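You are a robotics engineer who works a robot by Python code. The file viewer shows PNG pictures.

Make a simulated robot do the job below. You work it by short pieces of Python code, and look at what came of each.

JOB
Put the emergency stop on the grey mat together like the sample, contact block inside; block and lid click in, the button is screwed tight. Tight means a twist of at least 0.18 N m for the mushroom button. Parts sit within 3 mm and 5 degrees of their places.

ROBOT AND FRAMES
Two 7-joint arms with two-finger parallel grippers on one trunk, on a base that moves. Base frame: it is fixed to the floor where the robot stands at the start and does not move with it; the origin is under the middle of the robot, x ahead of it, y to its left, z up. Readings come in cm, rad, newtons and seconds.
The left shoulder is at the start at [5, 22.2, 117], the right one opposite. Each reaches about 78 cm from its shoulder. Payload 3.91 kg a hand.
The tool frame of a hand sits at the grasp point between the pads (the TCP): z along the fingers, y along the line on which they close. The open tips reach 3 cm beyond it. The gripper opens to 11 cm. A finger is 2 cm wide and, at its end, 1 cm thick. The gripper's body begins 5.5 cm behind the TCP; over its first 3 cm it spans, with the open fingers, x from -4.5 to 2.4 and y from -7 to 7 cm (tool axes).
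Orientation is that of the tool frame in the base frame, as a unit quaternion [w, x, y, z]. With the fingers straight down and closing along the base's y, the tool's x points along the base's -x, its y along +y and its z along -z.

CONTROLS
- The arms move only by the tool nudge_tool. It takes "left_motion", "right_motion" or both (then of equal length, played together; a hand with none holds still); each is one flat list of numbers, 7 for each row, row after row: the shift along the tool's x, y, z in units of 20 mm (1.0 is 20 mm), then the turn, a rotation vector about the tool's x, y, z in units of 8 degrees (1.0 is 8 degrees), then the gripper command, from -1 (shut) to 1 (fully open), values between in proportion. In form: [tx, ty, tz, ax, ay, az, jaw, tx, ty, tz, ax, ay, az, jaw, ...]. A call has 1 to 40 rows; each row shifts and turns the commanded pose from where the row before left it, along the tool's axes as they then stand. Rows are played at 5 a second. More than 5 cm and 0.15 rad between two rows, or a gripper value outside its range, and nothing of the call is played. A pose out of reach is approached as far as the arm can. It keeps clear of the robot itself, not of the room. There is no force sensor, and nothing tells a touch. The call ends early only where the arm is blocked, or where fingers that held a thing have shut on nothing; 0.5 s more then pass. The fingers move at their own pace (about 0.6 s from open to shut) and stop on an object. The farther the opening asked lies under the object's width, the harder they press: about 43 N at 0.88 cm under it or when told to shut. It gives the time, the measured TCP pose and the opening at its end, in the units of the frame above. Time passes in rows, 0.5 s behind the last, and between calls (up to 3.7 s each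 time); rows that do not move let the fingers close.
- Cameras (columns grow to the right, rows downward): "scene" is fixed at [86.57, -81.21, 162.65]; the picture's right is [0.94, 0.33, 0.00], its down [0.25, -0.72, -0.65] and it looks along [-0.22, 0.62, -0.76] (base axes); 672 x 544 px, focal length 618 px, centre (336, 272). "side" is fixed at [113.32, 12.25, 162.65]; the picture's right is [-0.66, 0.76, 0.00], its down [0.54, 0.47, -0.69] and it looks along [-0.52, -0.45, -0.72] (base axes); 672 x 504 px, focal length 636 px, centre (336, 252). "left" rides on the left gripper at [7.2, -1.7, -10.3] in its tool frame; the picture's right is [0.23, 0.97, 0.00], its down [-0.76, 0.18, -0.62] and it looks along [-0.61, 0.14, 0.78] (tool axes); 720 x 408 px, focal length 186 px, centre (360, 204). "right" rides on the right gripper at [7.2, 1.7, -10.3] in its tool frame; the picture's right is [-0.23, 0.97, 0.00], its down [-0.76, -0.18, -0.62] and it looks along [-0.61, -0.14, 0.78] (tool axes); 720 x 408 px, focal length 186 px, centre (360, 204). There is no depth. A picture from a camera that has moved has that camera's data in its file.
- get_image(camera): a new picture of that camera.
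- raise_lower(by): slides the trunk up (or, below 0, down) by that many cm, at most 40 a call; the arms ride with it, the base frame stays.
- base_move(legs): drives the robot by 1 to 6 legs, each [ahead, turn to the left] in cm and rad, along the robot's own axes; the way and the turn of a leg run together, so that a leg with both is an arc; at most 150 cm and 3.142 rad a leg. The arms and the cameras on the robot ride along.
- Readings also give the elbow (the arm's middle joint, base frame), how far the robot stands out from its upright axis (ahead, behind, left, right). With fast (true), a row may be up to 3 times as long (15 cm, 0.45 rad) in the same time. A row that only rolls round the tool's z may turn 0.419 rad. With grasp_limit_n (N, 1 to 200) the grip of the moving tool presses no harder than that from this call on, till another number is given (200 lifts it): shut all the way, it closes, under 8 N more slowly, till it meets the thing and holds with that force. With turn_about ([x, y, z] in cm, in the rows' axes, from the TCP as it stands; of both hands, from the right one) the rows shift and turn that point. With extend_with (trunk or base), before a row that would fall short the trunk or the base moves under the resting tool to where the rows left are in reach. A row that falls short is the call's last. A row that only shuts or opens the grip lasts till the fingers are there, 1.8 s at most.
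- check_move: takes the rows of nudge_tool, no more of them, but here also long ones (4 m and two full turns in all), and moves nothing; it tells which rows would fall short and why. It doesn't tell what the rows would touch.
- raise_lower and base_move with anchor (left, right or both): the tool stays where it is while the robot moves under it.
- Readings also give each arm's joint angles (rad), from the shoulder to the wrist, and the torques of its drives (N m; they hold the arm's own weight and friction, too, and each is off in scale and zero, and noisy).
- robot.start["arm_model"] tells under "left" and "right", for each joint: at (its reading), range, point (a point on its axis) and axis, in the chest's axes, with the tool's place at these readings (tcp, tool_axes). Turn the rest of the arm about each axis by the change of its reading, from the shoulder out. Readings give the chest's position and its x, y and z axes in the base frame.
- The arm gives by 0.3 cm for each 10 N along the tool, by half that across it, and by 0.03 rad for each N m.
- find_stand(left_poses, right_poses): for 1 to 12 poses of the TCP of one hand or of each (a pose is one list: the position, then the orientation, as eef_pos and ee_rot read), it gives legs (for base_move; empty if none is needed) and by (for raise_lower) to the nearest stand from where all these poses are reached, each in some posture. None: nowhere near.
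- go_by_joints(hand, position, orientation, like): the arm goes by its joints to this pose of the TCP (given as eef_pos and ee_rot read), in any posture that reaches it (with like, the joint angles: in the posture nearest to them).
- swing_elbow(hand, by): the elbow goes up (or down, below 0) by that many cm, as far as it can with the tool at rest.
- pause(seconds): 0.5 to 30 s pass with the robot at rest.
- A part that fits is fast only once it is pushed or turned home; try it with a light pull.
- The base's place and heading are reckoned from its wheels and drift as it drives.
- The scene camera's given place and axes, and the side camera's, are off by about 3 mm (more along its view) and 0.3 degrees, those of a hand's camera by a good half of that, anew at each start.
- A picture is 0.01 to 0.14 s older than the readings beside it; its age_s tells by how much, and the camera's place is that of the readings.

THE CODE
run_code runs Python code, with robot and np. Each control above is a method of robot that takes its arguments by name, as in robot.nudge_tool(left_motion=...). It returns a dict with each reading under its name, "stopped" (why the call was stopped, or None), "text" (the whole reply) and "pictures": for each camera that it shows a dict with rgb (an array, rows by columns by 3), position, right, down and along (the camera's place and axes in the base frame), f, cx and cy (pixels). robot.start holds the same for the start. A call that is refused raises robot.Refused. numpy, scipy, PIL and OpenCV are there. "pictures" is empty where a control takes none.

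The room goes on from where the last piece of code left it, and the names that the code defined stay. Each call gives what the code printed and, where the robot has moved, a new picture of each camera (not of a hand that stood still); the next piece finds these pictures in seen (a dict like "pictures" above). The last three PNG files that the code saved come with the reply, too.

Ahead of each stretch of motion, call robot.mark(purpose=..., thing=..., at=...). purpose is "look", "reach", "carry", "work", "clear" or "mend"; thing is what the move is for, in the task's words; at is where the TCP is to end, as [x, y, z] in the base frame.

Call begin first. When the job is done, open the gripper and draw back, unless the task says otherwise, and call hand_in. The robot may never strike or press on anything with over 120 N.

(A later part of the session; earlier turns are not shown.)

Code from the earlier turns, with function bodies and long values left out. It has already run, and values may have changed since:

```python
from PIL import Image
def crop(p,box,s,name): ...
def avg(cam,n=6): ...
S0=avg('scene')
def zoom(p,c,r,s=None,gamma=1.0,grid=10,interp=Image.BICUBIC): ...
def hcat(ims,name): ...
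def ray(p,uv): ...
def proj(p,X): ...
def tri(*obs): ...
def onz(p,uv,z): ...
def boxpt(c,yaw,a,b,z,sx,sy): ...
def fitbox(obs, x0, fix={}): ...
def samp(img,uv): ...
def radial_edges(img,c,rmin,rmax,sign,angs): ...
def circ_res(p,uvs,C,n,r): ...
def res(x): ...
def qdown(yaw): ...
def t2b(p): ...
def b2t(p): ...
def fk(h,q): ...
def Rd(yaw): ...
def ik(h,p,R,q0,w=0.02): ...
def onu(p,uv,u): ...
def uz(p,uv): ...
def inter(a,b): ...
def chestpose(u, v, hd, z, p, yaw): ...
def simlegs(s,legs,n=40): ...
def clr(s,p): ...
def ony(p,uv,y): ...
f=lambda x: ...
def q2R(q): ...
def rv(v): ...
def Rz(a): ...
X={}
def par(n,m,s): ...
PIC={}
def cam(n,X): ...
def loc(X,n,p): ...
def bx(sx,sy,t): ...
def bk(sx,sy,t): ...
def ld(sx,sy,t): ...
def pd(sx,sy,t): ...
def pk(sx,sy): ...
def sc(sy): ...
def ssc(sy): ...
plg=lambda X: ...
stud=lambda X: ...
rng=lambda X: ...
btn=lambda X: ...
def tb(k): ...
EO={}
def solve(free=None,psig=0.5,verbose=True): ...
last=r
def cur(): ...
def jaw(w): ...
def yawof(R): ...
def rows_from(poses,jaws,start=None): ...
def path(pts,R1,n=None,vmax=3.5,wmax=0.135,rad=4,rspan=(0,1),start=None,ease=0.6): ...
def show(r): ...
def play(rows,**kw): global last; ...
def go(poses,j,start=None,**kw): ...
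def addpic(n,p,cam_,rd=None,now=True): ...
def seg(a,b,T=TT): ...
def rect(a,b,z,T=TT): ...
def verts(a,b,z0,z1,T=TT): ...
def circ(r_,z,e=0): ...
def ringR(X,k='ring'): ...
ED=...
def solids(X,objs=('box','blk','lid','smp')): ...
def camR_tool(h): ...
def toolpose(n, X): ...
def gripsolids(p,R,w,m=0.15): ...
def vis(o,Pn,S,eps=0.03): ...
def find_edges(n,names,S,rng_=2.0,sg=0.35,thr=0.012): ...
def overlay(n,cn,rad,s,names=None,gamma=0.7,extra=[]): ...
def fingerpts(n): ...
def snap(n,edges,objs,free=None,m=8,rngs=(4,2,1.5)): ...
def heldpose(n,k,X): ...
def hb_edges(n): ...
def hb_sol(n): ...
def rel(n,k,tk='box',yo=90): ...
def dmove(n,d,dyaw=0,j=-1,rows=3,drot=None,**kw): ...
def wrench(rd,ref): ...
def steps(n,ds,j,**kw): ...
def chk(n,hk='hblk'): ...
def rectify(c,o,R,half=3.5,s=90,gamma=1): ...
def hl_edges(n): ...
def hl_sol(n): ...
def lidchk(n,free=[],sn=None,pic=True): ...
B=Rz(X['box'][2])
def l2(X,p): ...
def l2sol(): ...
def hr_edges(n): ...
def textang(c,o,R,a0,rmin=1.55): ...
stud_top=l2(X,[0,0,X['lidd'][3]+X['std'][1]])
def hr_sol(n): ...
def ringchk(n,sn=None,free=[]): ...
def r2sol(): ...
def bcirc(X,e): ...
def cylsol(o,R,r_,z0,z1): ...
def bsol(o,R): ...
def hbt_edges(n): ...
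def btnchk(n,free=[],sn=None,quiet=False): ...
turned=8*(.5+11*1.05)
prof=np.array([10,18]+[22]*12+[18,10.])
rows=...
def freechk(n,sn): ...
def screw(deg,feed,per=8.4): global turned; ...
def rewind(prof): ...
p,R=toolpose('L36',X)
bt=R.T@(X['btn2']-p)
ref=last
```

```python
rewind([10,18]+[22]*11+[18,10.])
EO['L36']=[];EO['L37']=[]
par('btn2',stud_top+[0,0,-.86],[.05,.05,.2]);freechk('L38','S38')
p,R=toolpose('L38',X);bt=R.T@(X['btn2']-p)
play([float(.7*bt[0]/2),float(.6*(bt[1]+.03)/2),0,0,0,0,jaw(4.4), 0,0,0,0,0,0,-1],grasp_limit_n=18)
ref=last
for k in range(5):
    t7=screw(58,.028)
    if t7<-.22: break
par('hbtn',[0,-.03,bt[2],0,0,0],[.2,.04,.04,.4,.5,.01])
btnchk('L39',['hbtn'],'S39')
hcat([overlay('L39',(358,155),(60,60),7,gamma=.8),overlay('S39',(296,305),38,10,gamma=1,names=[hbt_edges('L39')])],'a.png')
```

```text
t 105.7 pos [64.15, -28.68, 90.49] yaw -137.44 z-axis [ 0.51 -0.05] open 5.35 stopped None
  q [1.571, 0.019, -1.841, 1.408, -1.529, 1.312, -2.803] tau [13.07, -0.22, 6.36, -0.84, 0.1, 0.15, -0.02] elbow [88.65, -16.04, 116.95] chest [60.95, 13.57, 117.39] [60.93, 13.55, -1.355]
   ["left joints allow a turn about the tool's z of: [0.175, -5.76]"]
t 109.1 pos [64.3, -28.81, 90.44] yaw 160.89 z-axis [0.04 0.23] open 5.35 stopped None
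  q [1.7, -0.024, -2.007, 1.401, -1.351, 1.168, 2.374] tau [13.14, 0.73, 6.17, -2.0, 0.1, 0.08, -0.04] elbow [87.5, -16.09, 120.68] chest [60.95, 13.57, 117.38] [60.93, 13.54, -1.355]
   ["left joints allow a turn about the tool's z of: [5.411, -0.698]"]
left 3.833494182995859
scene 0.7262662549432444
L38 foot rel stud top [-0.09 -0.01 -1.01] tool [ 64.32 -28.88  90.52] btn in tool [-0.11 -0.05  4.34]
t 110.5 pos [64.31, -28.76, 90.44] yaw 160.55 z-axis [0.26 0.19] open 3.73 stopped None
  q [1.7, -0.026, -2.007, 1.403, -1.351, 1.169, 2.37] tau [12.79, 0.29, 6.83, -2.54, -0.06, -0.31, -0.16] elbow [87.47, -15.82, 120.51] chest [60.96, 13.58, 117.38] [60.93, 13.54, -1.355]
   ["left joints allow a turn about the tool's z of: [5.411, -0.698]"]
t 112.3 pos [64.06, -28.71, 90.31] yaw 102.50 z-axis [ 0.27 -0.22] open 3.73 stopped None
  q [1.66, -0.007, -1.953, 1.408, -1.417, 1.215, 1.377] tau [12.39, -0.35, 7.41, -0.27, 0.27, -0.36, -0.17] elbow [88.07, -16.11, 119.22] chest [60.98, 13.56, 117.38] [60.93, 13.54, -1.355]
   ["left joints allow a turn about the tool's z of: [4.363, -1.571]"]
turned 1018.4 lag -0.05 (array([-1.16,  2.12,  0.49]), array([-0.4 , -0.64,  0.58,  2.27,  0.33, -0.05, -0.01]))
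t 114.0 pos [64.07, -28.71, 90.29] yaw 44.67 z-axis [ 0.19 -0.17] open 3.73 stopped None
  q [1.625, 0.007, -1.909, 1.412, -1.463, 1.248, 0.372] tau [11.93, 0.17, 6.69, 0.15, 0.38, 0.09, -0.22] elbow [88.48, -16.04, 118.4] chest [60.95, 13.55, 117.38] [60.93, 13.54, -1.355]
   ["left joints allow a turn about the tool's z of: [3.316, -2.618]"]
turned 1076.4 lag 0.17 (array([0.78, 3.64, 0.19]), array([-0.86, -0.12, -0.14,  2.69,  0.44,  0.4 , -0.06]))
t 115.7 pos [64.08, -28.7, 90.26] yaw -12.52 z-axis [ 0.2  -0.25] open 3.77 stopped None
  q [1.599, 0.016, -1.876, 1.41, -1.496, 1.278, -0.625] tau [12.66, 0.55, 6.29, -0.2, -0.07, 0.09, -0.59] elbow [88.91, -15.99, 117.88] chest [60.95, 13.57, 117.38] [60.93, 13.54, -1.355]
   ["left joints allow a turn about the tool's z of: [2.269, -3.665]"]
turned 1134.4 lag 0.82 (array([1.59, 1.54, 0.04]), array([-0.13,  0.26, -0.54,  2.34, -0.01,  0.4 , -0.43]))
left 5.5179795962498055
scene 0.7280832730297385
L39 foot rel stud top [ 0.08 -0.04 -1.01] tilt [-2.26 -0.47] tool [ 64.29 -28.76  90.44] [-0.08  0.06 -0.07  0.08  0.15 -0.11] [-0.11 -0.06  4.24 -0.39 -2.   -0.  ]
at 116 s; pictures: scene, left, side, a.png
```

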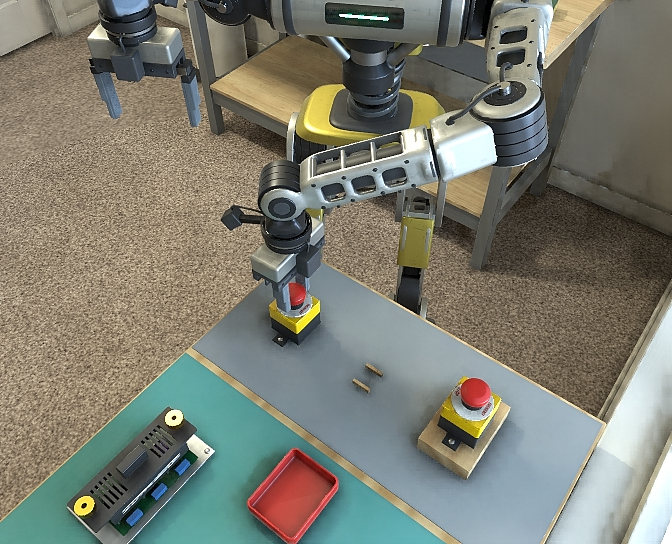

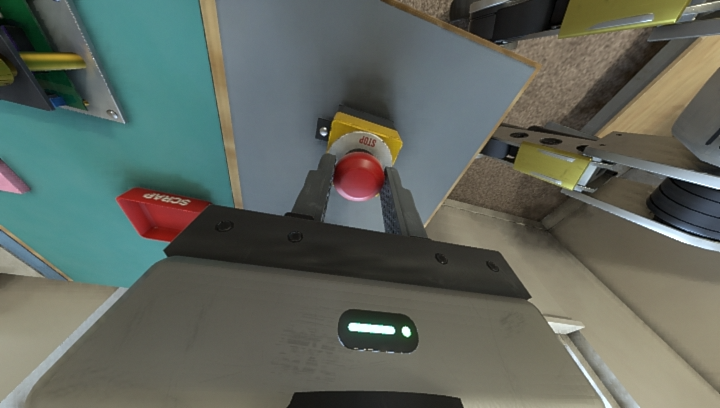

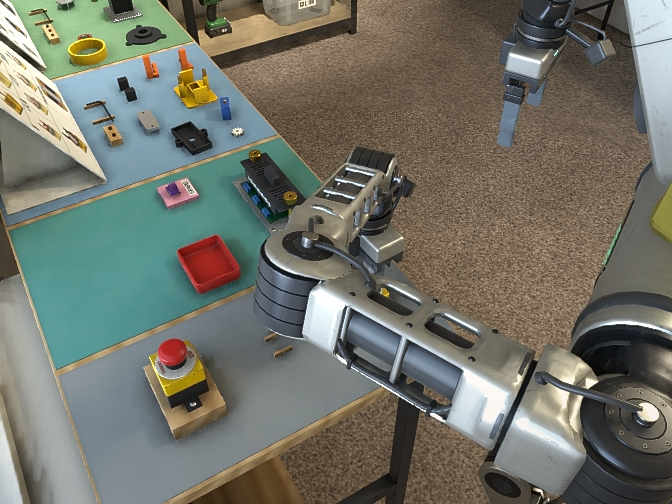

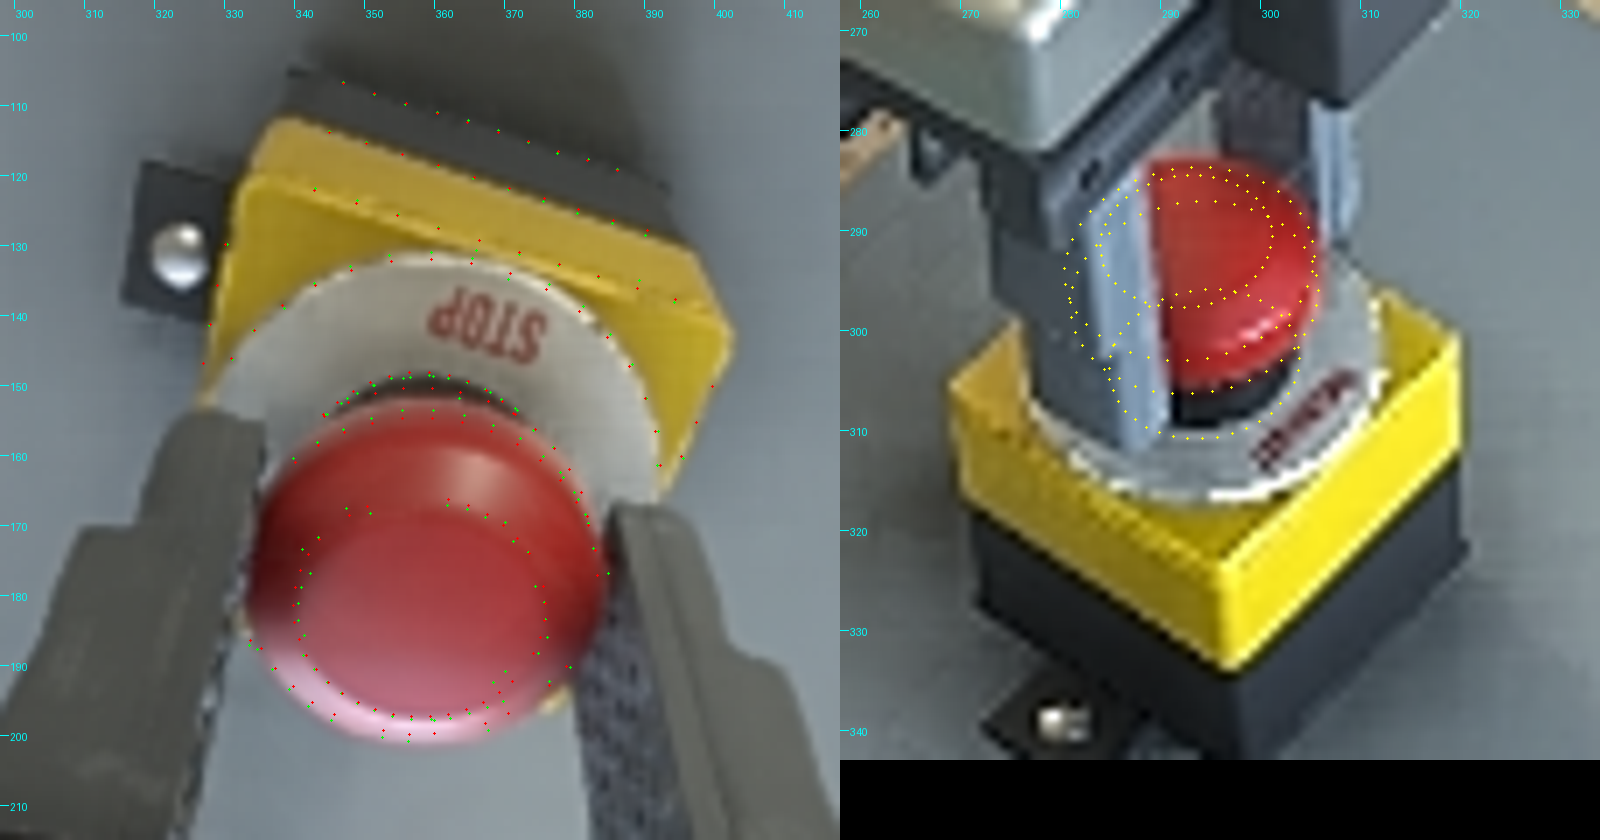

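```python
p,R=cur()
robot.mark(purpose='clear',thing='mushroom button',at=[66,-26,105])
play([0,0,0,0,0,0,jaw(6.5)],grasp_limit_n=200)
assert last['left_opening']>6
ps=path([np.r_[p[:2],98],[66,-26,105]],R,rad=4,start=(p,R))
go(ps,[jaw(w) for w in np.linspace(6.5,11,len(ps))],start=(p,R))
EO['L38']=[];EO['L39']=[]
addpic('L40',avg('left',10),'left',last);addpic('S40',avg('scene'),'scene',None,False);addpic('R40',avg('right',10),'right',last);D40=avg('side')
par('btn2',stud_top+[0,0,-.9],[.1,.1,.2])
for g in (3,2,1.5):
    for n in ('L40','S40','R40'):
        S=bsol(X['btn2'],np.eye(3));gg=1.5 if n=='S40' else g
        find_edges(n,['l2_t','l2_b','mat','box_b','ped_t'],solids(X,('box','smp'))+l2sol()+r2sol()+S,rng_=gg,sg=.5);a=EO[n]
        find_edges(n,['r2_o'],[(c,R,h+.12) for c,R,h in S],rng_=gg,sg=.5);a+=EO[n]
        find_edges(n,['btn2'],S,rng_=1.5,sg=.5);EO[n]+=a
    solve(free=['e_L40','e_R40']+(['btn2','ring2','lid2','lid2z'] if g<3 else []),verbose=False,psig=.8)
print('box',X['box'],'lid',X['lid2'],X['lid2z'],'(sample %.2f)'%(X['slz'][0]-X['ped'][2]),'ring',X['ring2'],'btn',X['btn2'])
print('button foot over box base %.2f, sample %.2f'%(X['btn2'][2]-X['zm'][0],X['sbz'][0]-X['ped'][2]))
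so=loc(X,'smp',[0,0,X['slz'][0]+X['lidd'][3]+.25])
hcat([rectify(cam(n,X),X['ring2'][:3],B,s=60) for n in ('L40','S40')]+[rectify(cam('S40',X),so,Rz(X['smp'][2]),s=60)],'a.png')
hcat([overlay('S40',(296,312),38,8,gamma=1),zoom(PIC['S40']['p'],(470,412),45,7),zoom(PIC['R40']['p'],(550,155),(110,70),4)],'b.png')
Image.fromarray(np.clip(np.abs(PIC['S40']['p']['rgb']-S0['rgb'])*3,0,255).astype(np.uint8)).save('c.png')
```

```text
t 116.2 pos [64.16, -28.83, 90.36] yaw -13.55 z-axis [ 0.33 -0.15] open 6.55 stopped None
  q [1.599, 0.016, -1.876, 1.41, -1.497, 1.278, -0.641] tau [13.05, 0.34, 6.5, -1.17, 0.08, 0.09, -0.13] elbow [88.91, -15.99, 117.88] chest [60.95, 13.57, 117.38] [60.93, 13.54, -1.355]
   ["left joints allow a turn about the tool's z of: [2.269, -3.665]"]
t 118.0 pos [66.28, -26.38, 105.25] yaw -13.67 z-axis [ 0.33 -0.15] open 10.98 stopped None
  q [1.868, 0.148, -1.693, 1.583, -1.281, 1.497, -0.616] tau [12.34, 1.23, 7.2, -1.9, 0.08, 0.13, -0.04] elbow [92.1, -13.87, 125.93] chest [60.95, 13.57, 117.39] [60.93, 13.54, -1.355]
   ["left joints allow a turn about the tool's z of: [2.269, -4.189]"]
left 4.2538220875459585
scene 0.7261358386127186
right 2.675178756769643
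side 0.676073832962483
box [ 64.35 -28.79 -15.4 ] lid [ 64.34 -28.79 -15.49] [2.7] (sample 2.74) ring [ 64.38 -28.74  86.23  -0.01  -0.01] btn [ 64.35 -28.81  86.39]
button foot over box base 6.11, sample 6.15
at 118 s; pictures: scene, left, side, a.png, c.png
```

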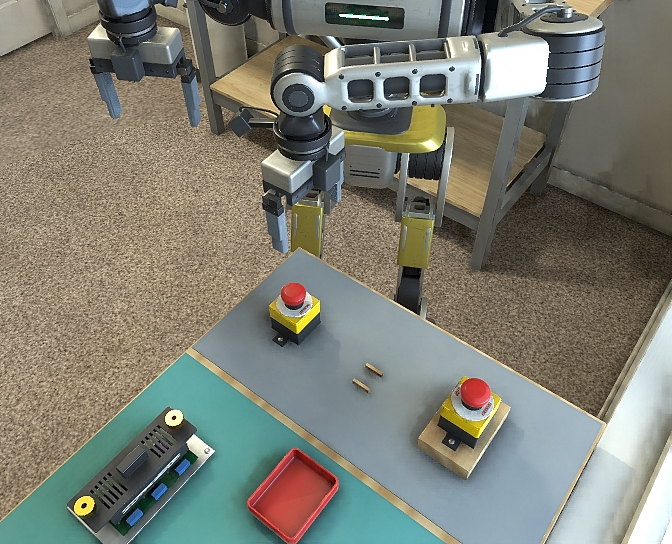

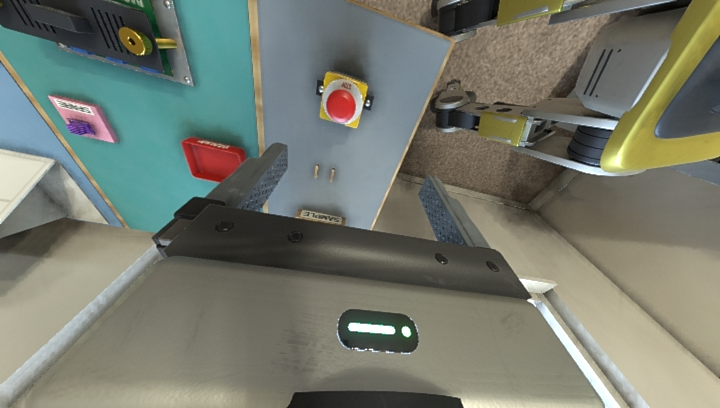

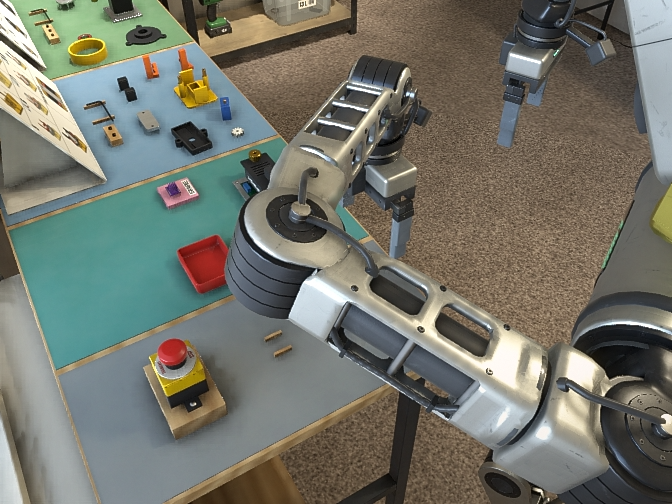

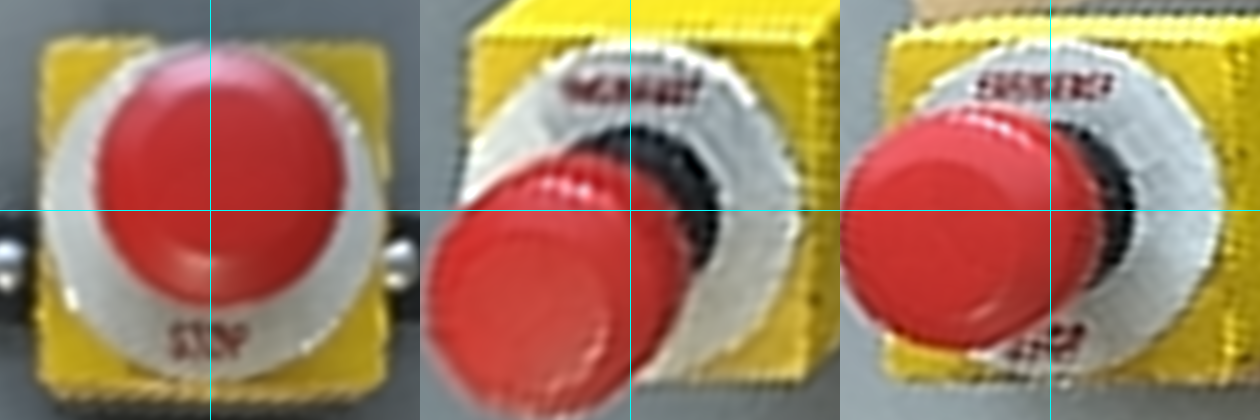

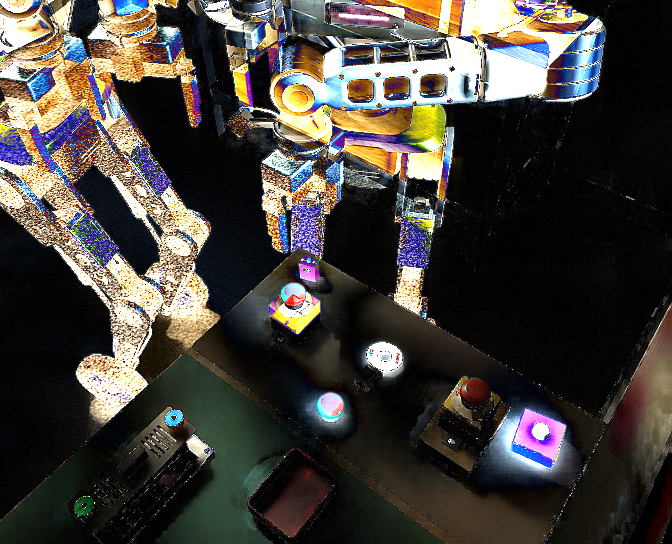

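Request:
hand_in()

```text
Handed in.
```

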